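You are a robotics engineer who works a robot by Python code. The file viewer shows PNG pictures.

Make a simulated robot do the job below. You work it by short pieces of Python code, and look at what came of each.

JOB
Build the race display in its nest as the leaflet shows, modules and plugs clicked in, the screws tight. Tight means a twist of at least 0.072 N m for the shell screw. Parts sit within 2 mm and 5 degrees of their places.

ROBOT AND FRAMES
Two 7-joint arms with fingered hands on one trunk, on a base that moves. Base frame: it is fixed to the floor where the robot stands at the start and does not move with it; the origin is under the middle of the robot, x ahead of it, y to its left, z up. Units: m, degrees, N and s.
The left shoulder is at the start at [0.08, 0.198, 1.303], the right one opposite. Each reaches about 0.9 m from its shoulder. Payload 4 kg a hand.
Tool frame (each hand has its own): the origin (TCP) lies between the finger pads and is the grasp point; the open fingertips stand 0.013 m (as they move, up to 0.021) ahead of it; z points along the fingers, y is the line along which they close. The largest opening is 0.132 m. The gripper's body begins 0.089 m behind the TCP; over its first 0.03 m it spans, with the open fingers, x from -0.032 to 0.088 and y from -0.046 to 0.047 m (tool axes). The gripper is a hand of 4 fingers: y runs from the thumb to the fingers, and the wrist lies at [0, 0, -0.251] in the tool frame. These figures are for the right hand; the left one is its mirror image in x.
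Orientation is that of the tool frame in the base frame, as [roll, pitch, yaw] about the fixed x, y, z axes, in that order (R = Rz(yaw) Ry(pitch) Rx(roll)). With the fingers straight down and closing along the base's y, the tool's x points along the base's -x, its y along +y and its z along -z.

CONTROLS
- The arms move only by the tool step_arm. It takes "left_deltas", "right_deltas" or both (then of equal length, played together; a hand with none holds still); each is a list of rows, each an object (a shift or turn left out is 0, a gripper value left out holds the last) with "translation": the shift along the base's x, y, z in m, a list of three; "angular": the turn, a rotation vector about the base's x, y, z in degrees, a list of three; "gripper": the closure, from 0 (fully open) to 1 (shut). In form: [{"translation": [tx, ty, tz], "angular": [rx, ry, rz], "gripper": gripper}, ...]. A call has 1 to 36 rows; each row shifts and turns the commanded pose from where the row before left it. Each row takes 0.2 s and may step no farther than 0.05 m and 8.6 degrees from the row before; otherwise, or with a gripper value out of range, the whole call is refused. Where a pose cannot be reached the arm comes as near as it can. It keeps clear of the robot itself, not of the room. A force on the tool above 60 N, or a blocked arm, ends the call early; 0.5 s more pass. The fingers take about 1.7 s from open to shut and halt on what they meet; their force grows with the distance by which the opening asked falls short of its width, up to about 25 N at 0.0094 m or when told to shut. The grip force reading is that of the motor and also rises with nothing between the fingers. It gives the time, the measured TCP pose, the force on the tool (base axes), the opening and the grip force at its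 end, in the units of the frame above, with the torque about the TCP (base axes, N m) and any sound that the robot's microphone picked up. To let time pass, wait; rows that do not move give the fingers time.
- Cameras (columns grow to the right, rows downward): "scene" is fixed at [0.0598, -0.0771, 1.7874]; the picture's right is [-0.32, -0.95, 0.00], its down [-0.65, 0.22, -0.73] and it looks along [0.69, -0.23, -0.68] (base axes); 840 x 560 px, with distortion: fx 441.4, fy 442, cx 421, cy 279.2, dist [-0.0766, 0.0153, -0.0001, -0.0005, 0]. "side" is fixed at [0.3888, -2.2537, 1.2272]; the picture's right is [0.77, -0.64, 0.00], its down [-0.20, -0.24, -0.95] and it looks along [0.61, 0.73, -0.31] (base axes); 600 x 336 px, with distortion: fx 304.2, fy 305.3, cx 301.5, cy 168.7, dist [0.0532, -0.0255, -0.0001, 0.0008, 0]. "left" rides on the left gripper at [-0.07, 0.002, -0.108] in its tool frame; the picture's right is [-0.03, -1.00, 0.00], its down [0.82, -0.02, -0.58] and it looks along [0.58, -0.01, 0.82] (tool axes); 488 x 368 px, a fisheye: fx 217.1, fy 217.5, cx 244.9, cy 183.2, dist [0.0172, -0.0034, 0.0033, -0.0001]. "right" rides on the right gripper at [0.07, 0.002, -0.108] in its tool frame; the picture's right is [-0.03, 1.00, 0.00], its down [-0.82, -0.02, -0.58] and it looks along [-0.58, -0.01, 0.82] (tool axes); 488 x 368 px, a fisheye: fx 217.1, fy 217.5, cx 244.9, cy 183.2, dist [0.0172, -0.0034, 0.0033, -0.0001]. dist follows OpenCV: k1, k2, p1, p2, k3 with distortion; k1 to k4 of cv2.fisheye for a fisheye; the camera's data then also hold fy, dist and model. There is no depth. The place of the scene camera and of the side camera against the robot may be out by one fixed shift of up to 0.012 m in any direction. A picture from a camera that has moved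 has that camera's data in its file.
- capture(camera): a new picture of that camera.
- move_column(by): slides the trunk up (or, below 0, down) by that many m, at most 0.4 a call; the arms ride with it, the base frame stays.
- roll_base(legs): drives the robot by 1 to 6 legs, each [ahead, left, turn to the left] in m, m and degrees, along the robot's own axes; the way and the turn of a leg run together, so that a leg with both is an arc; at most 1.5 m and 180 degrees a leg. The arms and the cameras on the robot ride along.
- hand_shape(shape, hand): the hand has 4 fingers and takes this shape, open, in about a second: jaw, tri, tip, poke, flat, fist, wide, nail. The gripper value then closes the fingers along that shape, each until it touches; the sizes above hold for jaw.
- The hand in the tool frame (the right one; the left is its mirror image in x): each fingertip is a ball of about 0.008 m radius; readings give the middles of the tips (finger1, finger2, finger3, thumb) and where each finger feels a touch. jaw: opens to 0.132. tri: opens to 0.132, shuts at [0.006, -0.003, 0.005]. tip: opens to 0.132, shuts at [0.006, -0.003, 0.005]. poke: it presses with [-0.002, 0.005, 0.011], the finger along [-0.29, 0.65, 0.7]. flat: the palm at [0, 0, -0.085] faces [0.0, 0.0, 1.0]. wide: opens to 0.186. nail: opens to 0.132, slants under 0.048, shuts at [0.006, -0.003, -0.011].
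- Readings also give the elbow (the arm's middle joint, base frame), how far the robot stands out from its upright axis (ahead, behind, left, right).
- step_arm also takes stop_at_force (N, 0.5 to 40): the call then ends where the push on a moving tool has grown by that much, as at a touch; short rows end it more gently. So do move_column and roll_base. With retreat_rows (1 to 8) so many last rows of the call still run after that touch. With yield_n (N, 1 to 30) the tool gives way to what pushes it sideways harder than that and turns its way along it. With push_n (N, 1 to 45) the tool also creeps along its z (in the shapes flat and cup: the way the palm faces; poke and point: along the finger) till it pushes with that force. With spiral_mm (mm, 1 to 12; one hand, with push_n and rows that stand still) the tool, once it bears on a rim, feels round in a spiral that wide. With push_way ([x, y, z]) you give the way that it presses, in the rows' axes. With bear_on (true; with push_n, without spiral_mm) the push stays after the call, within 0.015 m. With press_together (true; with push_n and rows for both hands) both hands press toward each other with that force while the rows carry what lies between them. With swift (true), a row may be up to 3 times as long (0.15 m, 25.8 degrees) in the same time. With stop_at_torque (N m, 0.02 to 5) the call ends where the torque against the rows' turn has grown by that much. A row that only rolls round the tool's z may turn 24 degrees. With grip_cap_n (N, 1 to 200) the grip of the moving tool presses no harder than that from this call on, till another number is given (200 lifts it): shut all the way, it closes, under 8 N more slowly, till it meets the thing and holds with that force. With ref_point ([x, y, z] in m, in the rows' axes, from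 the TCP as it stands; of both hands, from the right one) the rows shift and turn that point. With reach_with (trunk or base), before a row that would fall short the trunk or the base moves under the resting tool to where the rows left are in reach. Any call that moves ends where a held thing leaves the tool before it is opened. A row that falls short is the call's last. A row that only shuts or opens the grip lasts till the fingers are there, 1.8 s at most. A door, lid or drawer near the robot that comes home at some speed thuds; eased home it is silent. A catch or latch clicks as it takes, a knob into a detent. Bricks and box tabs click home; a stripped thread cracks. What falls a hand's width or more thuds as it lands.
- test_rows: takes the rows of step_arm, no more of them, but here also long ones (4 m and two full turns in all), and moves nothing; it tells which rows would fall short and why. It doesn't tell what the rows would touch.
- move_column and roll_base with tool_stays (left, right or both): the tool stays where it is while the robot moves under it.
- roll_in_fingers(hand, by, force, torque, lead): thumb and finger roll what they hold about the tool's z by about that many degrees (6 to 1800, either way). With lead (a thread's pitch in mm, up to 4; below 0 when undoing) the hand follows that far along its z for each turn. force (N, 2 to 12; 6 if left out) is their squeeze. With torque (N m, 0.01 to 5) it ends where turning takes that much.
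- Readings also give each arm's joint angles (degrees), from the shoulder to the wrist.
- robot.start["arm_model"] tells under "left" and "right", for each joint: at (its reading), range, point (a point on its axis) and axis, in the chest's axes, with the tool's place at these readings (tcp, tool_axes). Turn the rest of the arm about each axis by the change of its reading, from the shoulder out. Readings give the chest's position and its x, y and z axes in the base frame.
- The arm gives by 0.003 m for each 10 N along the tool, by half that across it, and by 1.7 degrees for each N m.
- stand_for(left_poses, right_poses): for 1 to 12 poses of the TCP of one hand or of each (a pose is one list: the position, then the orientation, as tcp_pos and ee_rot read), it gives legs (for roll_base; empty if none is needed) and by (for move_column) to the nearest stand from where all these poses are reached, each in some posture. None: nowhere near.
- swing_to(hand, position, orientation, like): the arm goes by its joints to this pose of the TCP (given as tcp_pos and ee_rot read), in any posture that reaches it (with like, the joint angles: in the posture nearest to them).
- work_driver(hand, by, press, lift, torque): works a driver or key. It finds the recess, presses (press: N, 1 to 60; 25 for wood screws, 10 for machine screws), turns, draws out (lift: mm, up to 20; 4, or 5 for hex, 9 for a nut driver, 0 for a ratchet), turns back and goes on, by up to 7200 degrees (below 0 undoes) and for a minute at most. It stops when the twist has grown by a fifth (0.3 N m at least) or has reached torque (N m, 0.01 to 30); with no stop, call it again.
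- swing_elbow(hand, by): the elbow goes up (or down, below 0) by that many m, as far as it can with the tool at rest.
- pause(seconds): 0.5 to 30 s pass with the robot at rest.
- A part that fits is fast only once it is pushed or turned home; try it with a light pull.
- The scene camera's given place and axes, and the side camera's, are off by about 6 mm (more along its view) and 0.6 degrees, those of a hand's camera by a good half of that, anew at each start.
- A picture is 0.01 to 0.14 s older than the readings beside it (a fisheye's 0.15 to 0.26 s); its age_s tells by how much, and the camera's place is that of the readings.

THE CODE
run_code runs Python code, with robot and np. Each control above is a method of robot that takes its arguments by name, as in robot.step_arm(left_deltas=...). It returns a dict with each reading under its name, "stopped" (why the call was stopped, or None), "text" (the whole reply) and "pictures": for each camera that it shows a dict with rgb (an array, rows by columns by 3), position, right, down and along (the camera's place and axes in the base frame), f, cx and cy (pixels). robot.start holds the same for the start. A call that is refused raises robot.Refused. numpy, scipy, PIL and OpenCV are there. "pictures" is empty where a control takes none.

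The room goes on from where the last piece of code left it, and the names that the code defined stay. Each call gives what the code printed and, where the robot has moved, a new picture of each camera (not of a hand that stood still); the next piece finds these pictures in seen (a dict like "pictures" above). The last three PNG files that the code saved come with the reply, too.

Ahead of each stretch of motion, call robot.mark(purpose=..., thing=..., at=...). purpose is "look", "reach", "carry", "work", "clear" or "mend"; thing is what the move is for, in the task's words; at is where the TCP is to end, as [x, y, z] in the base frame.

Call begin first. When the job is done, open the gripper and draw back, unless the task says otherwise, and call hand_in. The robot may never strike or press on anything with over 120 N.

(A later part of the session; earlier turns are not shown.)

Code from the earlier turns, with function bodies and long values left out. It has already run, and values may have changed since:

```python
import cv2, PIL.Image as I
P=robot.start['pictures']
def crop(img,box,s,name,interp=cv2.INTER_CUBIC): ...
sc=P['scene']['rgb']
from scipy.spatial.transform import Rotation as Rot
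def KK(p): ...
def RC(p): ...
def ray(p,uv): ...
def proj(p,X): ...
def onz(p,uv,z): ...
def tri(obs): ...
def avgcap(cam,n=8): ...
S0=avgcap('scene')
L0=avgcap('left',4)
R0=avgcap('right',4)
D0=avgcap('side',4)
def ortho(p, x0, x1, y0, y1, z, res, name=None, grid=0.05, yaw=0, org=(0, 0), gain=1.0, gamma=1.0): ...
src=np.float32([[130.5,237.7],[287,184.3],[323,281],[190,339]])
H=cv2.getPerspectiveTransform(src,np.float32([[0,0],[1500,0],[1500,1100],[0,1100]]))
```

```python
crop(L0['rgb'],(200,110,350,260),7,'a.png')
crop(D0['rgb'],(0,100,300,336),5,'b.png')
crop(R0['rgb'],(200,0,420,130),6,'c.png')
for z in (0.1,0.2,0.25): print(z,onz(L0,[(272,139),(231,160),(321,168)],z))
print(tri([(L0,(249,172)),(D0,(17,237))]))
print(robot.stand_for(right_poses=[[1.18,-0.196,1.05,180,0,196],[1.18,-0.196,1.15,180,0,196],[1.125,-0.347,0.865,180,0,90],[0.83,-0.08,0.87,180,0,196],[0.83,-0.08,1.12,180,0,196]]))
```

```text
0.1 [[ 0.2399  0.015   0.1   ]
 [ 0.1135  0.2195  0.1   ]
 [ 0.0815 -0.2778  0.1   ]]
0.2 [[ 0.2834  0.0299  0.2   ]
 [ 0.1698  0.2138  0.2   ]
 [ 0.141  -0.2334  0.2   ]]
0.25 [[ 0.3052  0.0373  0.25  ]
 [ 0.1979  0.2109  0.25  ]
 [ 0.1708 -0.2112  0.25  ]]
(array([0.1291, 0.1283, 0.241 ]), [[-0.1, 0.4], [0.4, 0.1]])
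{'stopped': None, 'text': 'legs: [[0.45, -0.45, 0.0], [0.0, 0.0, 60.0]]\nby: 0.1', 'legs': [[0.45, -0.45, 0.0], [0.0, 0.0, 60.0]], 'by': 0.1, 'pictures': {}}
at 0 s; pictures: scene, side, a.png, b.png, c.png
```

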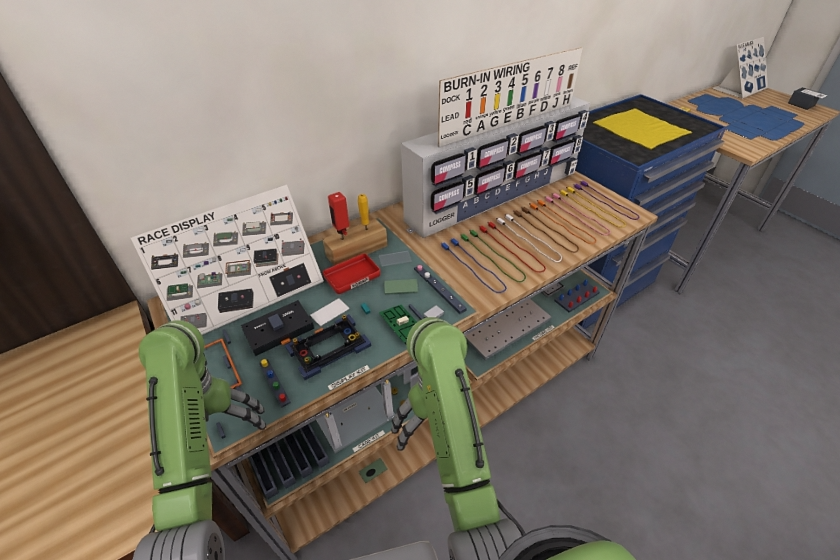

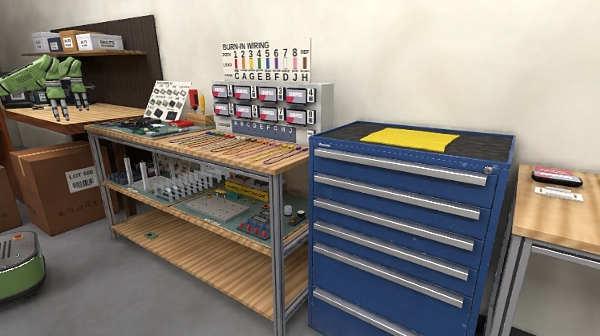

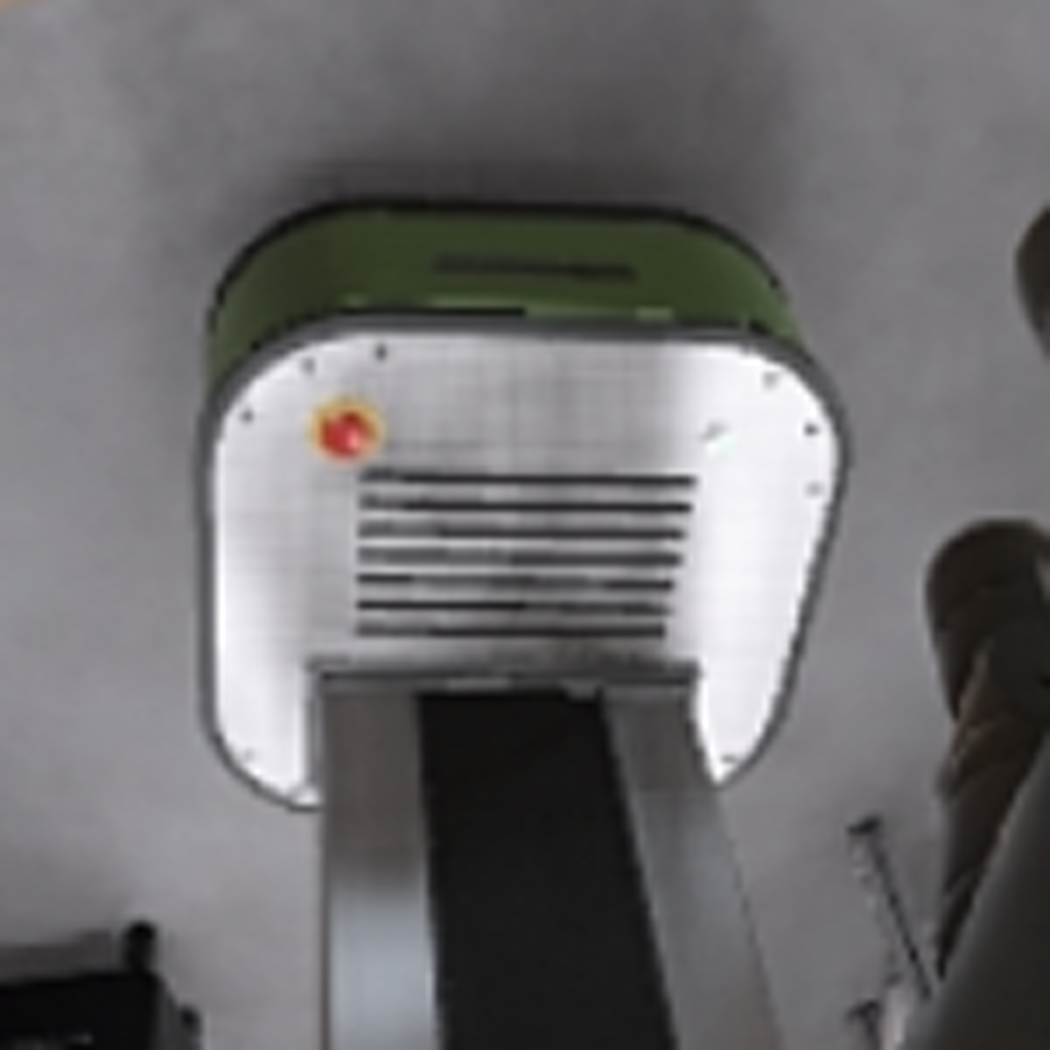

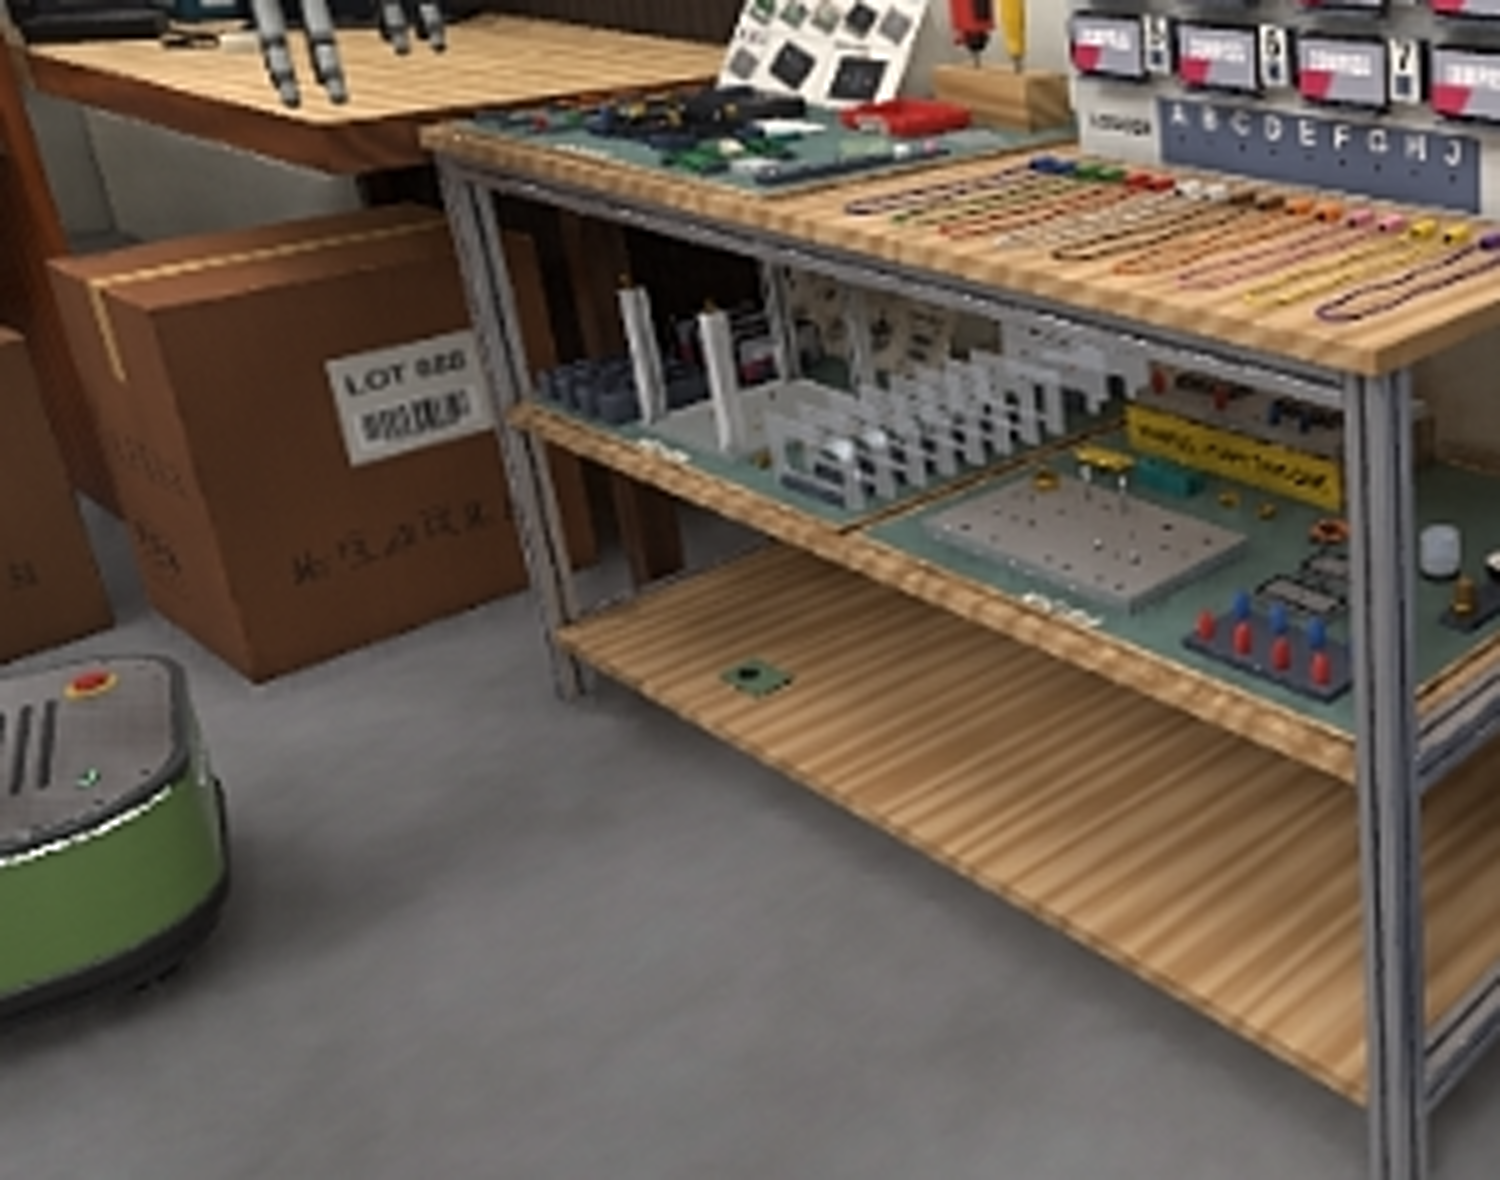

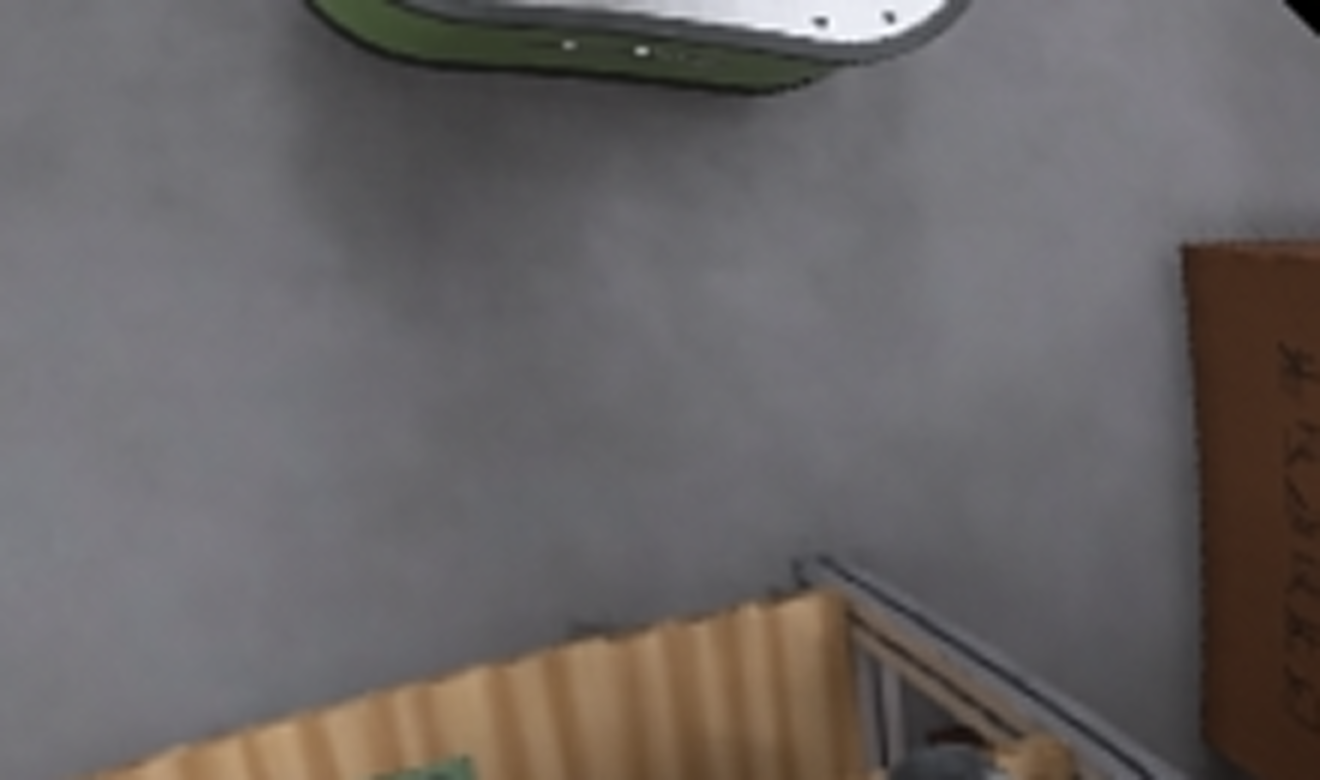

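```python
print('shelf corner',tri([(R0,(200+838/6,595/6)),(D0,(560/5,100+632/5))]))
print('chip',tri([(R0,(269,133)),(D0,(755/5,100+678/5)),(S0,(373,471))]))
print('base front R',[onz(R0,[(200+450/6,68/6),(200+760/6,96/6)],z) for z in (0.03,0.06)])
print('base top front R',[onz(R0,[(200+500/6,25/6),(200+850/6,62/6)],z) for z in (0.23,)])
print('base top L',onz(L0,[(200+520/7,110+315/7),(200+200/7,110+550/7),(200+835/7,110+550/7)],0.23))
for z in (0.13,0.16): print('shelf edge',onz(R0,[(200+838/6,595/6),(200+100/6,775/6),(130,160)],z))
print('top edge',onz(S0,[(212,466),(300,421),(470,330),(655,218)],0.855))
print('mat',onz(S0,[(215.5,453),(476,312),(378,218)],0.857))
AM=robot.start['arm_model']
from scipy.optimize import least_squares
def fk(h,q):
    m=AM[h]; R=np.eye(3); t=np.zeros(3); pts=[]
    for i in range(7):
        a=np.array(m['axis'][i]); a=a/np.linalg.norm(a); p=np.array(m['point'][i])
        pts.append(R@p+t)
        Ri=Rot.from_rotvec(a*np.radians(q[i]-m['at'][i])).as_matrix()
        t=R@(p-Ri@p)+t; R=R@Ri
    return R@np.array(m['tcp'])+t, R@np.array(m['tool_axes']).T, np.array(pts)
def ik(h,p,Rt,q0):
    rg=np.array(AM[h]['range']); q0=np.clip(np.array(q0,float),rg[:,0]+1,rg[:,1]-1)
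    def f(q):
        x,R,_=fk(h,q); return np.r_[(x-p)*1000,Rot.from_matrix(R@Rt.T).as_rotvec()*300,(q-q0)*0.003]
    s=least_squares(f,q0,bounds=(rg[:,0],rg[:,1])); return s.x,np.linalg.norm(s.fun[:6])
def Rd(yaw): return Rot.from_euler('xyz',[180,0,yaw],degrees=True).as_matrix()
for z in (-0.45,-0.35,-0.25,-0.15):
  for x in (0.3,0.4,0.5,0.6,0.65,0.68,0.7,0.72):
    q,e=ik('right',np.array([x,-0.2,z]),Rd(180),AM['right']['at']); print(z,x,np.round(q),round(e,1))
```

```text
shelf corner (array([0.6179, 0.2137, 0.1035]), [[0.0, -0.7], [0.5, -0.2]])
chip (array([ 0.7954, -0.1308,  0.1145]), [[-0.2, -1.2], [0.6, -0.4], [-0.3, -0.3]])
base front R [array([[ 0.2222, -0.0971,  0.03  ],
       [ 0.2218,  0.1463,  0.03  ]]), array([[ 0.2273, -0.101 ,  0.06  ],
       [ 0.227 ,  0.1355,  0.06  ]])]
base top front R [array([[ 0.2259, -0.0926,  0.23  ],
       [ 0.2221,  0.1358,  0.23  ]])]
base top L [[ 0.2183  0.017   0.23  ]
 [ 0.0241  0.2255  0.23  ]
 [ 0.0354 -0.2396  0.23  ]]
shelf edge [[ 0.6157  0.2021  0.13  ]
 [ 0.7688 -0.379   0.13  ]
 [ 0.9106 -0.8857  0.13  ]]
shelf edge [[ 0.6091  0.1884  0.16  ]
 [ 0.7574 -0.3746  0.16  ]
 [ 0.8948 -0.8656  0.16  ]]
top edge [[ 0.586   0.2242  0.855 ]
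 [ 0.6363  0.0248  0.855 ]
 [ 0.7652 -0.4582  0.855 ]
 [ 1.0382 -1.3284  0.855 ]]
mat [[ 0.6135  0.2157  0.857 ]
 [ 0.82   -0.5002  0.857 ]
 [ 1.3571 -0.3512  0.857 ]]
-0.45 0.3 [  1. -55.  63. 100. 127. 138.  37.] 0.0
-0.45 0.4 [  0. -36.  68.  76. 127. 138.  37.] 0.0
-0.45 0.5 [  0. -12.  62.  54. 131. 133.  41.] 0.0
-0.45 0.6 [  0.  18.  44.  36. 138. 122.  48.] 0.0
-0.45 0.65 [  0.  36.  28.  28. 143. 113.  53.] 0.0
-0.45 0.68 [  0.  53.  10.  22. 147. 104.  57.] 0.0
-0.45 0.7 [  0.  72. -12.  19. 152.  94.  62.] 5.9
-0.45 0.72 [  0.  72. -12.  19. 153.  92.  63.] 20.8
-0.35 0.3 [  1. -66.  86.  98. 106. 164.  15.] 2.8
-0.35 0.4 [  0. -42.  90.  70. 106. 164.  16.] 0.0
-0.35 0.5 [  0. -12.  77.  51. 111. 158.  21.] 0.0
-0.35 0.6 [  0.  19.  54.  38. 123. 144.  33.] 0.0
-0.35 0.65 [  0.  36.  39.  31. 131. 134.  40.] 0.0
-0.35 0.68 [  0.  48.  26.  26. 136. 126.  45.] 0.0
-0.35 0.7 [  0.  59.  14.  23. 140. 119.  50.] 0.0
-0.35 0.72 [  0.  81. -12.  19. 146. 106.  56.] 3.1
-0.25 0.3 [  1. -66.  95.  96. 106. 164.  15.] 73.3
-0.25 0.4 [  0. -47.  95.  79. 106. 164.  15.] 63.9
-0.25 0.5 [  0.  -6.  95.  30. 106. 164.  15.] 24.6
-0.25 0.6 [  0.  25.  67.  26. 106. 164.  15.] 0.0
-0.25 0.65 [  0.  42.  45.  28. 114. 155.  24.] 0.0
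-0.25 0.68 [  0.  54.  32.  26. 122. 145.  32.] 0.0
-0.25 0.7 [  0.  64.  20.  23. 128. 137.  38.] 0.0
-0.25 0.72 [  0.  80.   1.  20. 136. 126.  46.] 0.0
-0.15 0.3 [  1. -66.  95. 106. 106. 164.  15.] 141.3
-0.15 0.4 [  0. -50.  95.  92. 106. 164.  15.] 134.1
-0.15 0.5 [  0.  22.  95.   2. 106. 164.  15.] 69.0
-0.15 0.6 [  0.  39.  78.   2. 106. 164.  15.] 8.8
-0.15 0.65 [  0.  55.  52.  11. 106. 164.  15.] 0.0
-0.15 0.68 [  0.  67.  31.  20. 108. 161.  18.] 0.0
-0.15 0.7 [  0.  78.  15.  21. 117. 151.  27.] 0.0
-0.15 0.72 [  0.  99. -12.  19. 131. 133.  41.] 3.3
at 0 s; pictures: none, as the robot has not moved
```

```python
ST={'r':robot.start}
def upd(r):
    if 'left_tcp_pos' in r: ST['r']=r
    return r
def pose(h):
    r=ST['r']; return np.array(r[h+'_tcp_pos'],float), Rot.from_euler('xyz',r[h+'_ee_rot'],degrees=True).as_matrix()
def show(r=None,hs=('left','right')):
    r=r or ST['r']
    print('t',r['time'],'stopped:',r['stopped'])
    for h in hs:
        print(' ',h,r[h+'_tcp_pos'],r[h+'_ee_rot'],'F',r[h+'_contact_force'],'T',r[h+'_wrist_torque'],'open',r[h+'_opening'],'grip',r[h+'_grip_force'],'q',r[h+'_joint angles'])
    known=('time','left_','right_','trunk','robot x','stands','chest')
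    for l in r['text'].split('\n'):
        if not l.startswith(known) or 'touch' in l: print('   >',l)
def path_rows(h,wps,vmax=0.04,wmax=8.0,n=None,grip=None,ease=True):
    # wps: list of (pos,R or None, optional extra yaw turns); rounded corners; returns rows
    p0,R0_=pose(h); Ps=[p0]; Rs=[R0_]
    for w in wps:
        Ps.append(np.array(w[0],float) if w[0] is not None else Ps[-1]); Rs.append(w[1] if w[1] is not None else Rs[-1])
    dp=[];dr=[]
    for i in range(1,len(Ps)):
        d=Ps[i]-Ps[i-1]; rv=Rot.from_matrix(Rs[i]@Rs[i-1].T).as_rotvec(degrees=True); dp.append(d); dr.append(rv)
    cost=np.array([max(np.linalg.norm(d)/vmax,np.linalg.norm(r)/wmax,1e-6) for d,r in zip(dp,dr)]); cum=np.r_[0,np.cumsum(cost)]
    N=int(np.ceil(cum[-1]+(1.0 if ease and cum[-1]>1.5 else 0))); N=max(N,1,n or 0)
    w=np.ones(N)
    if ease and N>=3: w[0]=w[-1]=0.5
    s=np.r_[0,np.cumsum(w)]/w.sum()*cum[-1]
    out=[]
    for t in s:
        i=min(np.searchsorted(cum,t,side='right')-1,len(cost)-1); f=(t-cum[i])/cost[i]
        out.append((Ps[i]+f*dp[i],Rot.from_rotvec(dr[i]*f,degrees=True).as_matrix()@Rs[i]))
    rows=[]
    for a,b in zip(out[:-1],out[1:]):
        row={'translation':(b[0]-a[0]).tolist(),'angular':Rot.from_matrix(b[1]@a[1].T).as_rotvec(degrees=True).tolist()}
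        if grip is not None: row['gripper']=float(grip)
        rows.append(row)
    return rows
def go(h,wps,vmax=0.04,wmax=8.0,n=None,grip=None,ease=True,quiet=False,**kw):
    rows=path_rows(h,wps,vmax,wmax,n,grip,ease)
    while rows:
        r=upd(robot.step_arm(**{h+'_deltas':rows[:36]},**kw)); rows=rows[36:]
        if r['stopped']: break
    if not quiet: show(r,(h,))
    return r
def test(h,wps,**k):
    rows=path_rows(h,wps,**k); print(len(rows),robot.test_rows(**{h+'_deltas':rows[:36]})['text'])
def Ry(a): return Rot.from_euler('y',a,degrees=True).as_matrix()
def Rz(a): return Rot.from_euler('z',a,degrees=True).as_matrix()
def Rx(a): return Rot.from_euler('x',a,degrees=True).as_matrix()
robot.mark(purpose='reach',thing='the display kit on the bench',at=[0.95,-0.29,1.10])
upd(robot.move_column(by=0.11)); show()
wp=[([0.59,0.16,1.10],Ry(-6)@Rd(-90)),([0.58,0.15,1.10],Ry(-12)@Rd(0))]
test('left',wp)
```

```text
t 1.9 stopped: None
  left [0.6044, 0.1602, 1.0964] [179.9, -0.1, 179.9] F [-0.7, 0.7, 0.3] T [0.01, -0.01, -0.01] open 0.1318 grip 0.0 q [-4.0, 22.3, 50.7, 45.0, 106.3, 163.3, -159.6]
  right [0.4733, -0.2388, 1.0964] [180.0, -0.2, -179.9] F [-0.5, 0.0, 0.0] T [0.0, -0.01, -0.02] open 0.1321 grip 0.0 q [6.0, -22.7, 95.6, 45.1, 106.3, 163.3, 10.3]
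24 every row is in reach
left fingertips at the last pose, as now bent (base frame): [[0.56, 0.077, 1.092], [0.595, 0.077, 1.1], [0.595, 0.225, 1.1], [0.56, 0.225, 1.092]]
at 2 s; pictures: scene, right, left, side
```

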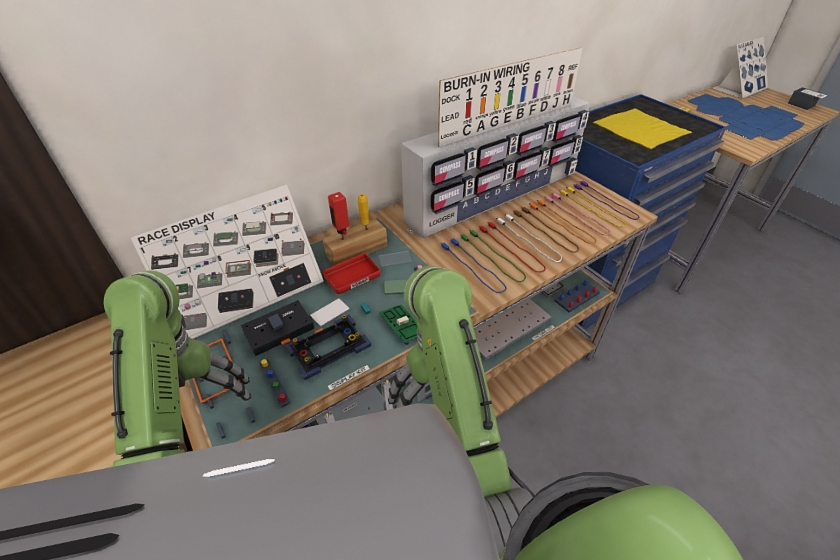

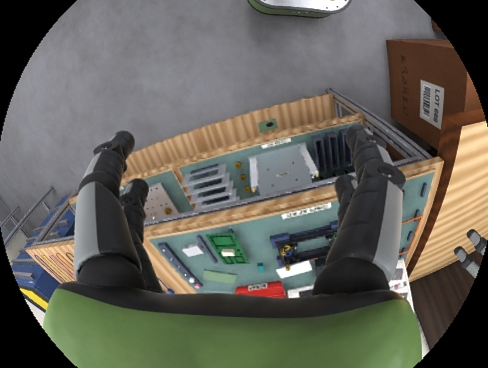

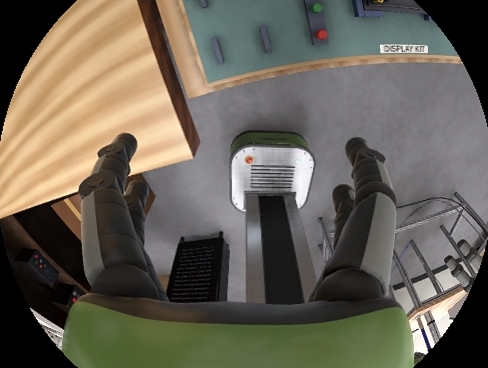

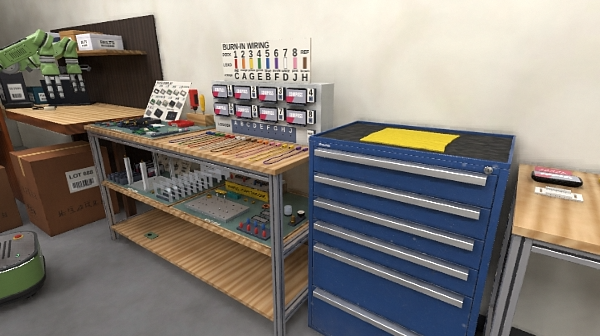

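```python
S1=avgcap('scene',4); R1=avgcap('right',6)
crop(R1['rgb'],(130,195,440,305),5,'a.png')
robot.mark(purpose='look',thing='the leaflet',at=[0.58,0.15,1.10])
go('left',wp)
L1=avgcap('left',4)
robot.mark(purpose='reach',thing='the display kit on the bench',at=[0.98,-0.29,1.10])
# one arc leg would bend the way; go by a straight leg with the turn
r=upd(robot.roll_base(legs=[[0.26,-0.245,0.0],[0.0,0.0,15.9]])); show(); print(r['robot x, y, heading'], r['stands out'])
```

```text
t 7.8 stopped: None
  left [0.5771, 0.1511, 1.1011] [-179.9, -12.1, 0.1] F [0.7, 0.1, -1.0] T [-0.01, 0.03, -0.01] open 0.1318 grip 0.0 q [-6.0, 10.2, 44.1, 76.1, 103.1, 165.2, 19.9]
   > left joints allow a turn about the tool's z of: [220.0, -150.0]
t 11.7 stopped: None
  left [0.7733, 0.0511, 1.1003] [180.0, -12.0, 16.5] F [0.6, -0.4, -0.1] T [0.01, -0.02, 0.03] open 0.1318 grip 0.1 q [-6.0, 10.2, 44.2, 76.0, 103.1, 165.2, 19.9]
  right [0.7846, -0.3518, 1.0969] [179.9, -0.1, -163.8] F [-0.9, -0.7, -0.4] T [0.0, 0.02, 0.01] open 0.1321 grip 0.1 q [6.0, -22.5, 93.9, 46.8, 105.4, 164.3, 9.4]
[0.2657, -0.2537, 16.2] [0.605, 0.275, 0.275, 0.321]
at 12 s; pictures: scene, right, left, side, a.png
```

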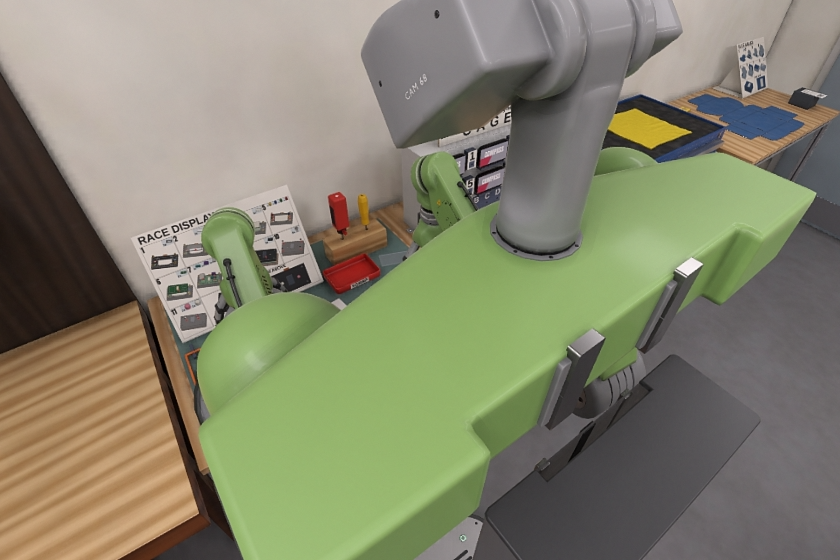

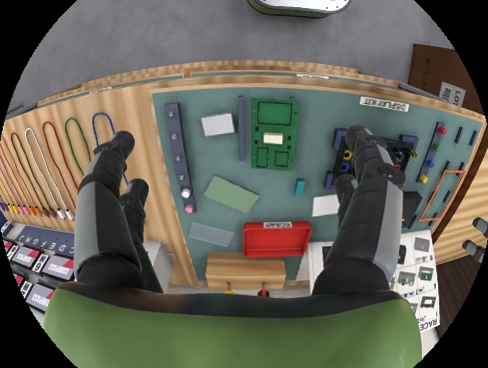

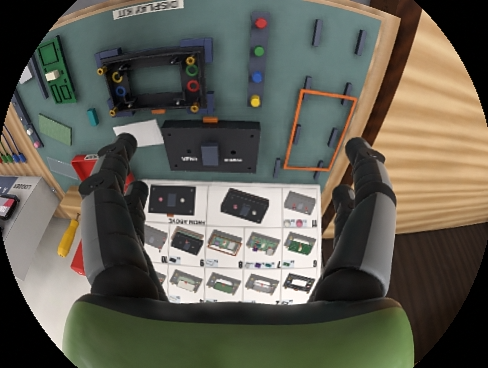

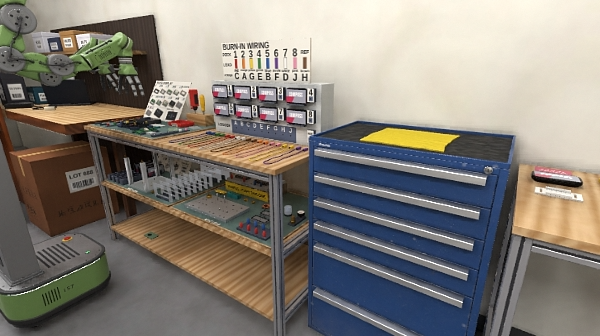

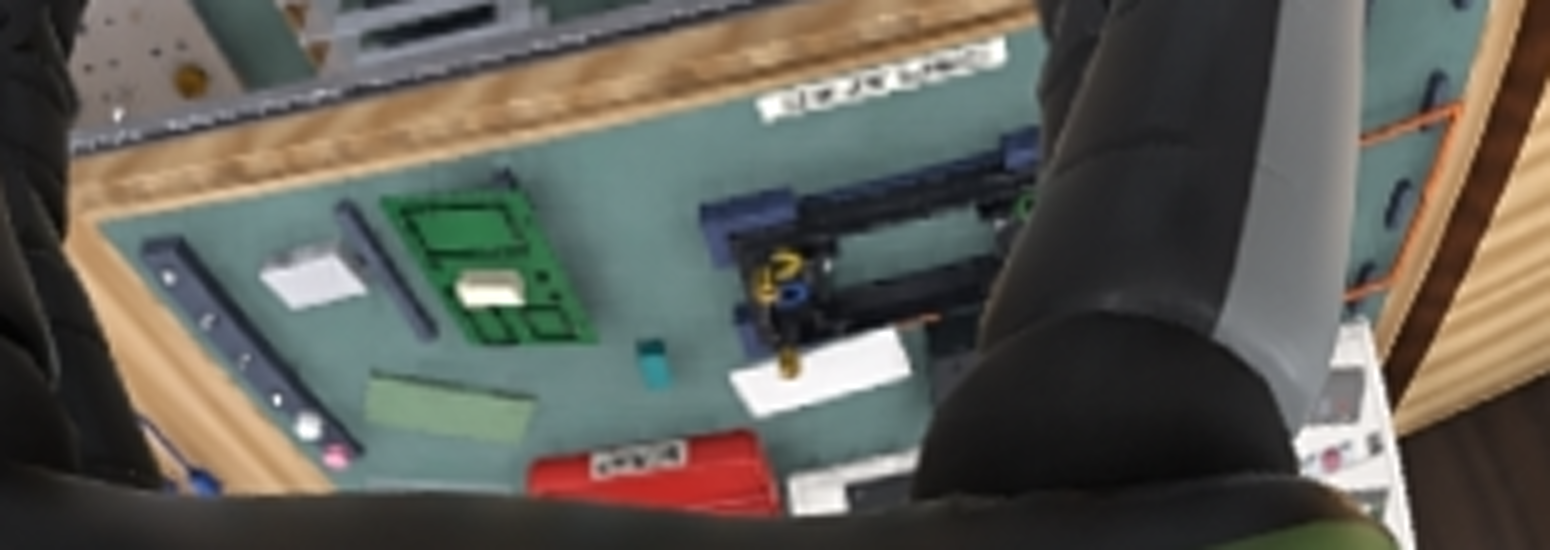

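```python
R2=avgcap('right',8); L2=avgcap('left',8); S2=avgcap('scene',6)
YB=16.0
cB,sB=np.cos(np.radians(YB)),np.sin(np.radians(YB))
def W(u,v,z): return np.array([cB*u-sB*v,sB*u+cB*v,z])
def B(p): p=np.array(p); return np.stack([cB*p[...,0]+sB*p[...,1],-sB*p[...,0]+cB*p[...,1],p[...,2]],-1)
def ob(p,u0,u1,v0,v1,z,res,name=None,grid=0.05,**k): return ortho(p,u0,u1,v0,v1,z,res,name,grid,yaw=YB,**k)
ob(R2,0.6,1.15,-0.75,-0.25,0.857,0.0004,'a.png')
ob(L2,0.6,1.08,-0.5,0.1,0.857,0.0004,'b.png',gamma=0.8)
crop(L2['rgb'][::-1,::-1].copy(),(160,55,355,195),8,'c.png')
```

```text
at 12 s; pictures: a.png, b.png, c.png
```

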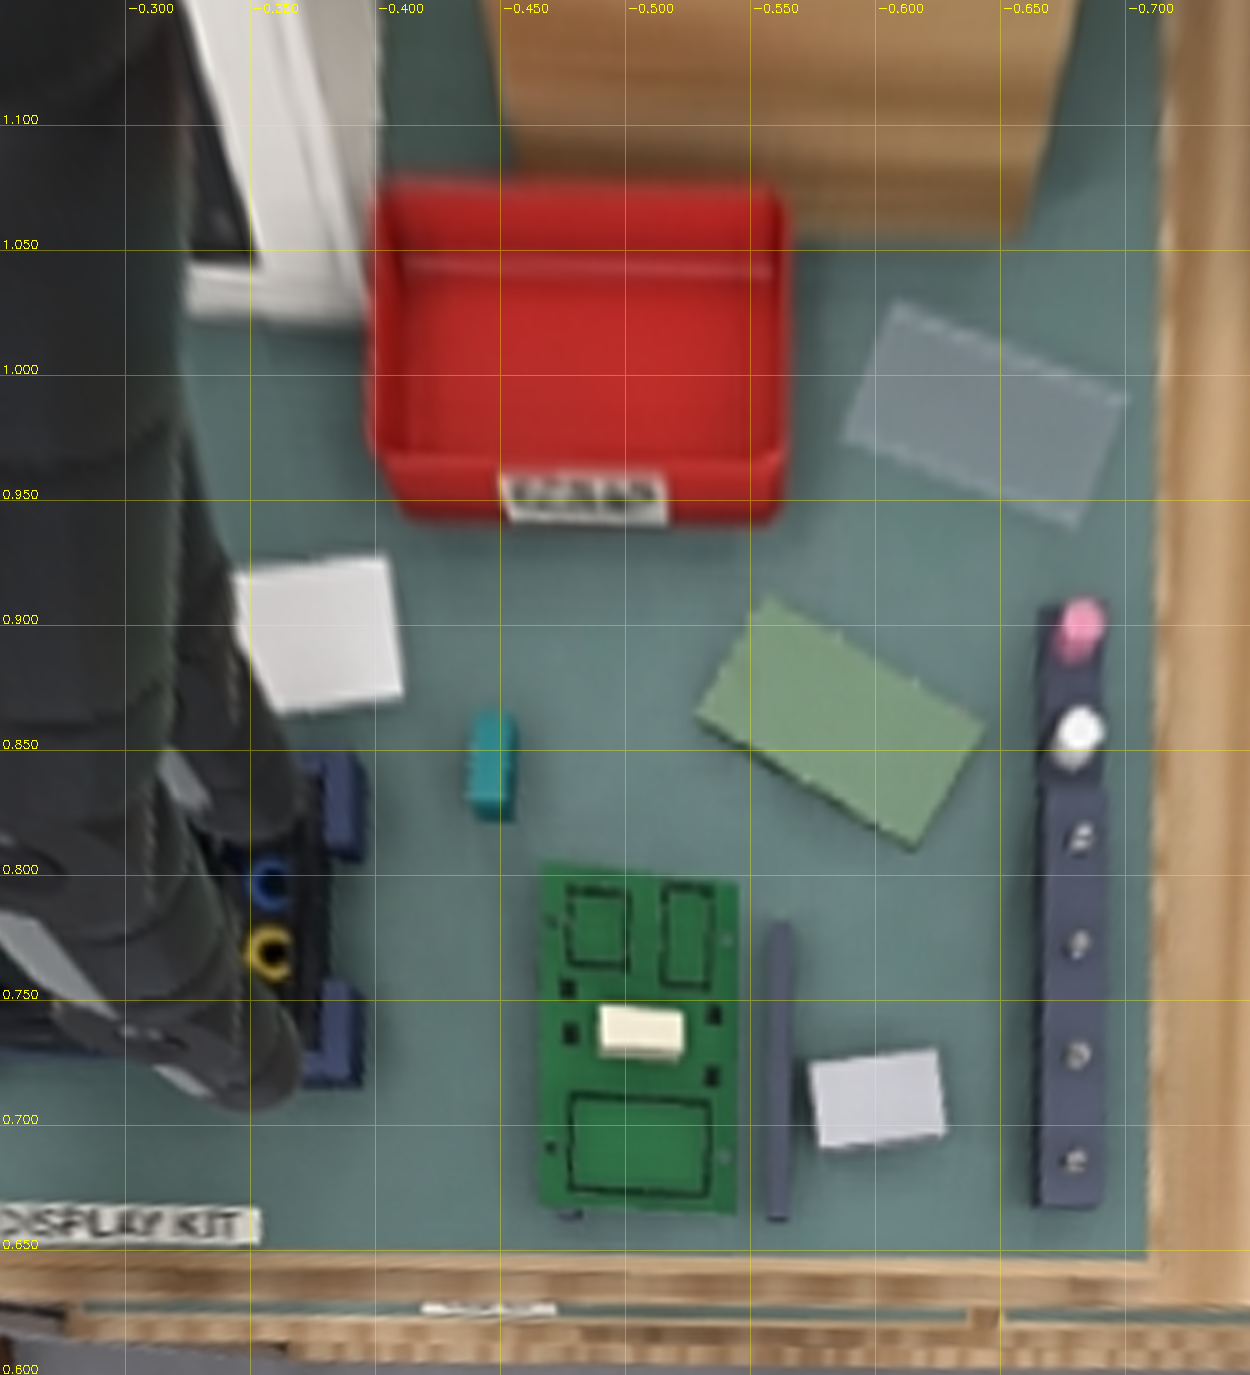

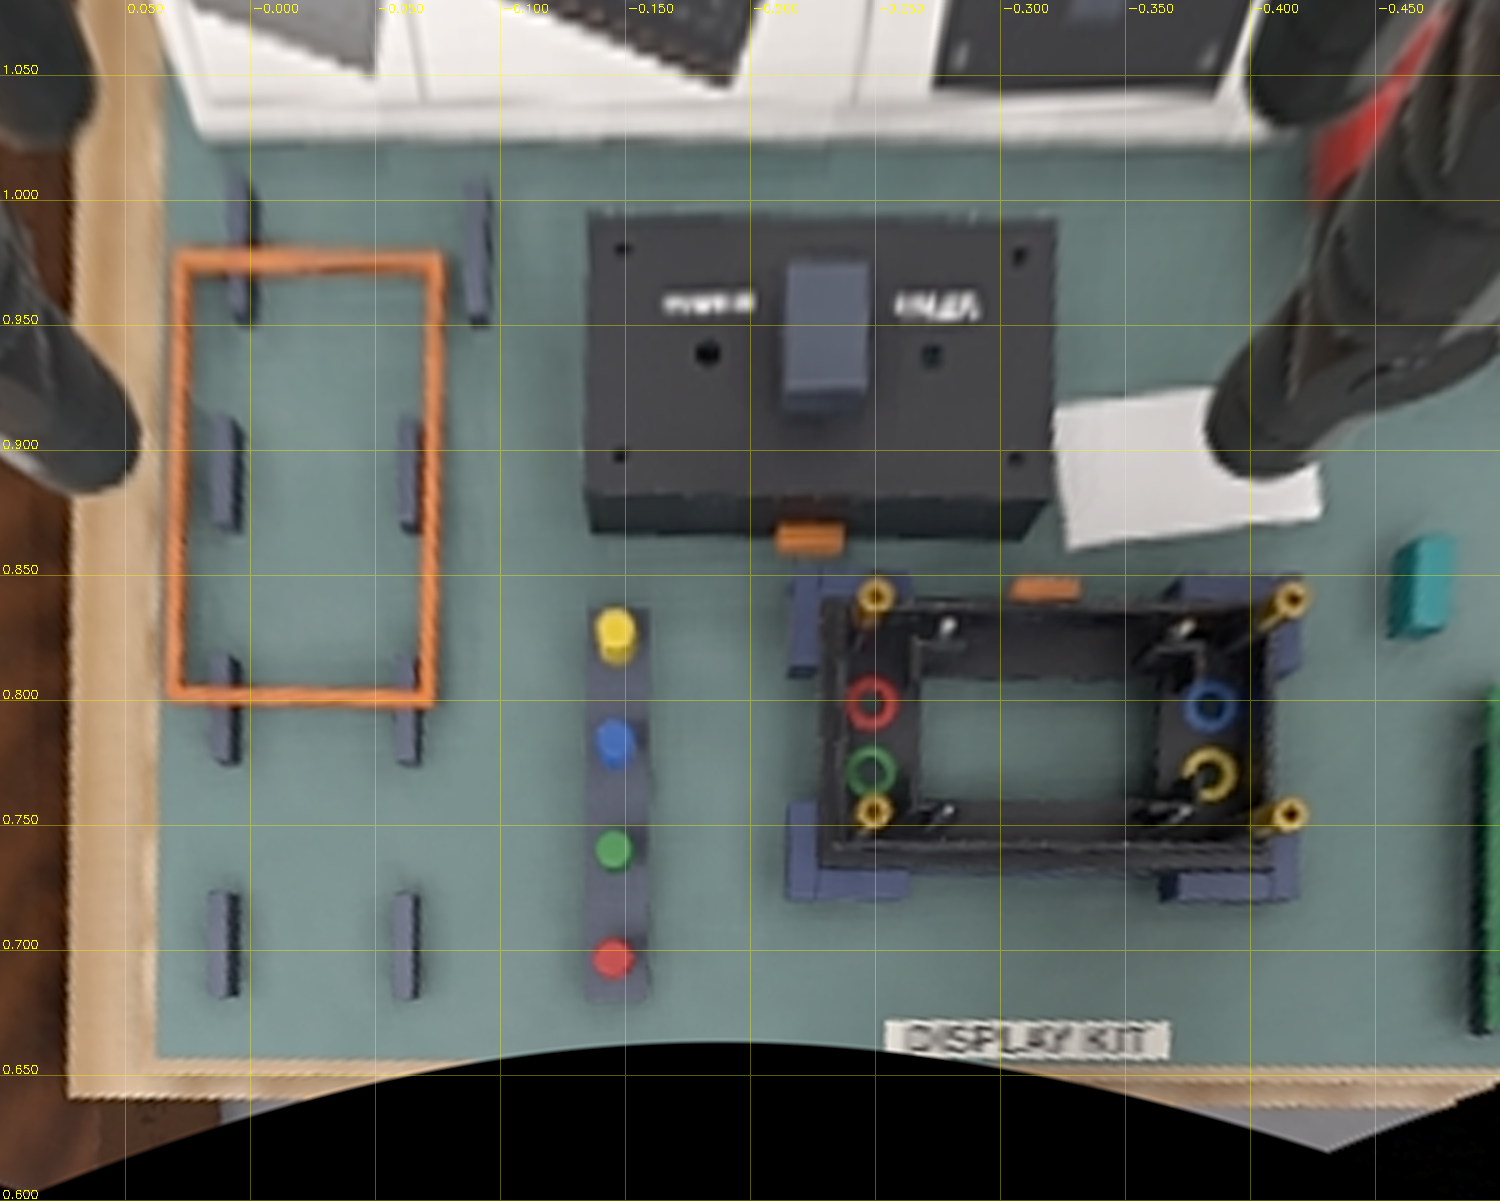

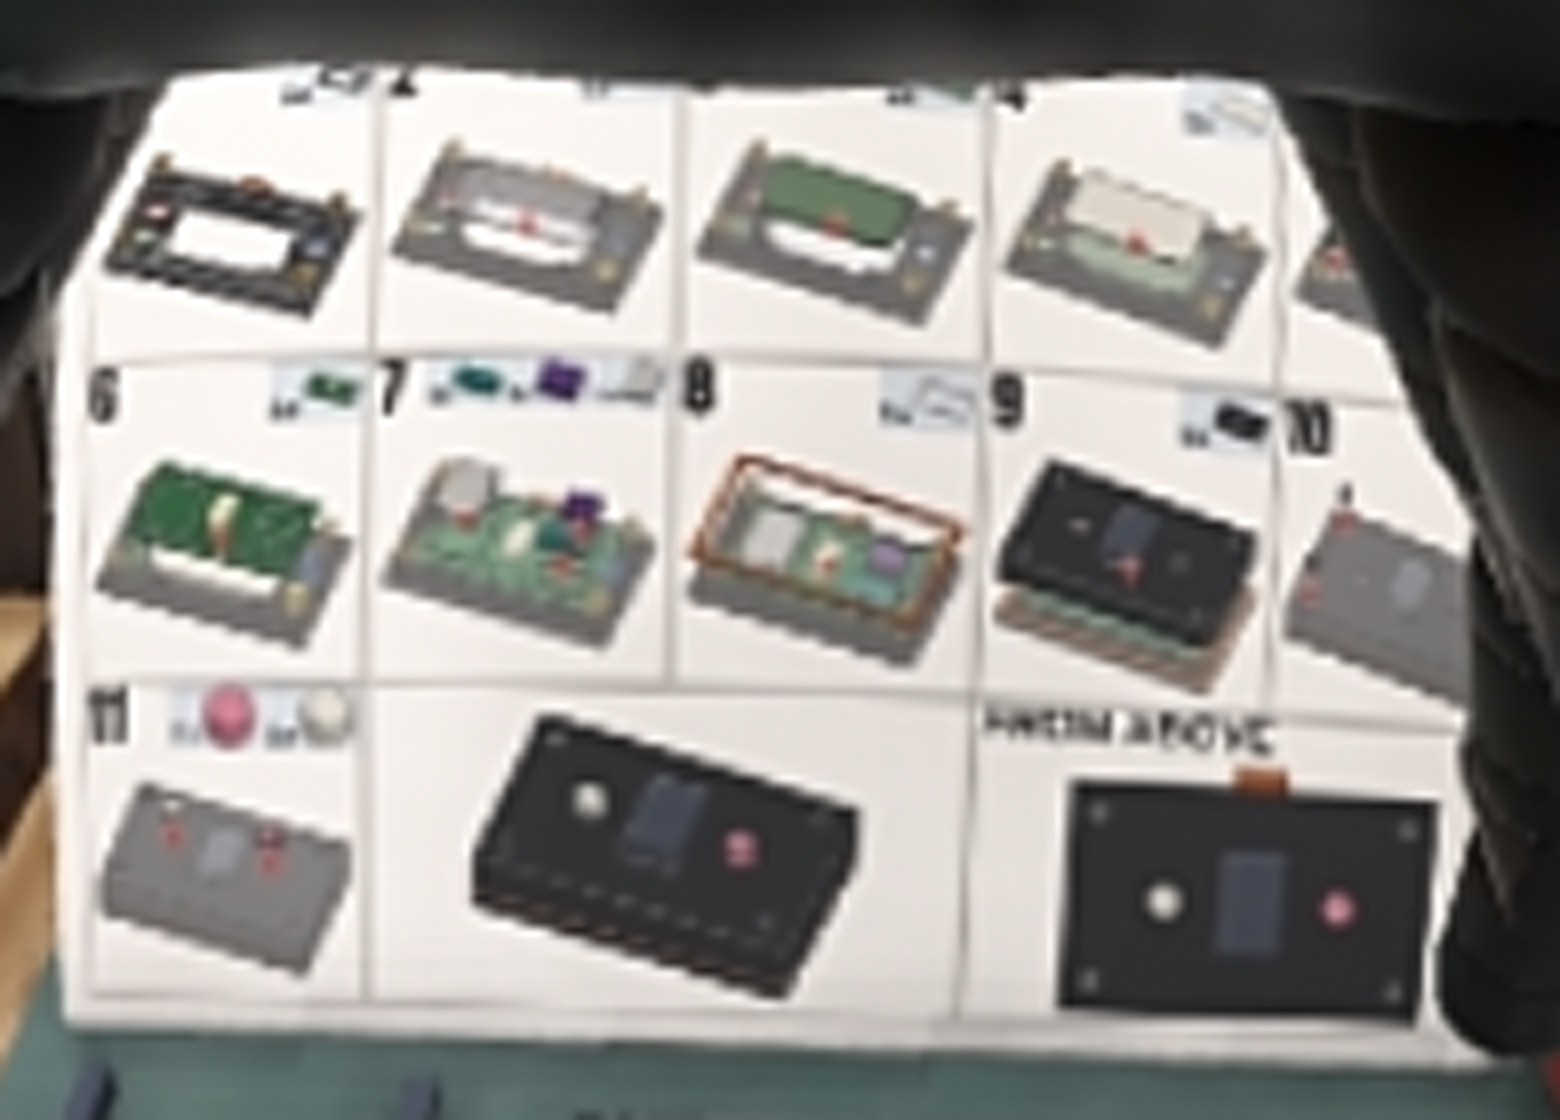

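```python
r=upd(robot.roll_base(legs=[[0.2,0.0,0.0]])); show(); print(r['robot x, y, heading'], r['stands out'], r['chest position'])
R3=avgcap('right',8); L3=avgcap('left',8)
ob(R3,0.7,1.2,-0.8,-0.3,0.857,0.0004,'a.png')
crop(L3['rgb'][::-1,::-1].copy(),(60,60,440,368),4,'b.png')
```

```text
t 17.8 stopped: stopped in leg 1: the robot was blocked (the scanner: something stands in the base's way); the commanded pose is now the measured one
  left [0.9494, 0.1, 1.1007] [180.0, -11.9, 16.3] F [0.4, -0.6, 0.3] T [0.01, 0.01, 0.05] open 0.1318 grip 0.1 q [-6.0, 10.3, 44.2, 76.0, 103.1, 165.2, 19.9]
  right [0.9601, -0.3024, 1.0964] [-179.9, -0.1, -163.8] F [0.1, 0.1, -0.5] T [0.0, -0.01, 0.01] open 0.1321 grip 0.1 q [6.0, -22.5, 93.9, 46.8, 105.4, 164.3, 9.4]
   > stops so far: 1
   > stopped in leg 1: the robot was blocked (the scanner: something stands in the base's way); the commanded pose is now the measured one
[0.4368, -0.2019, 16.2] [0.605, 0.275, 0.275, 0.322] [0.4412, -0.2045, 1.4112]
at 18 s; pictures: scene, right, left, side, a.png, b.png
```

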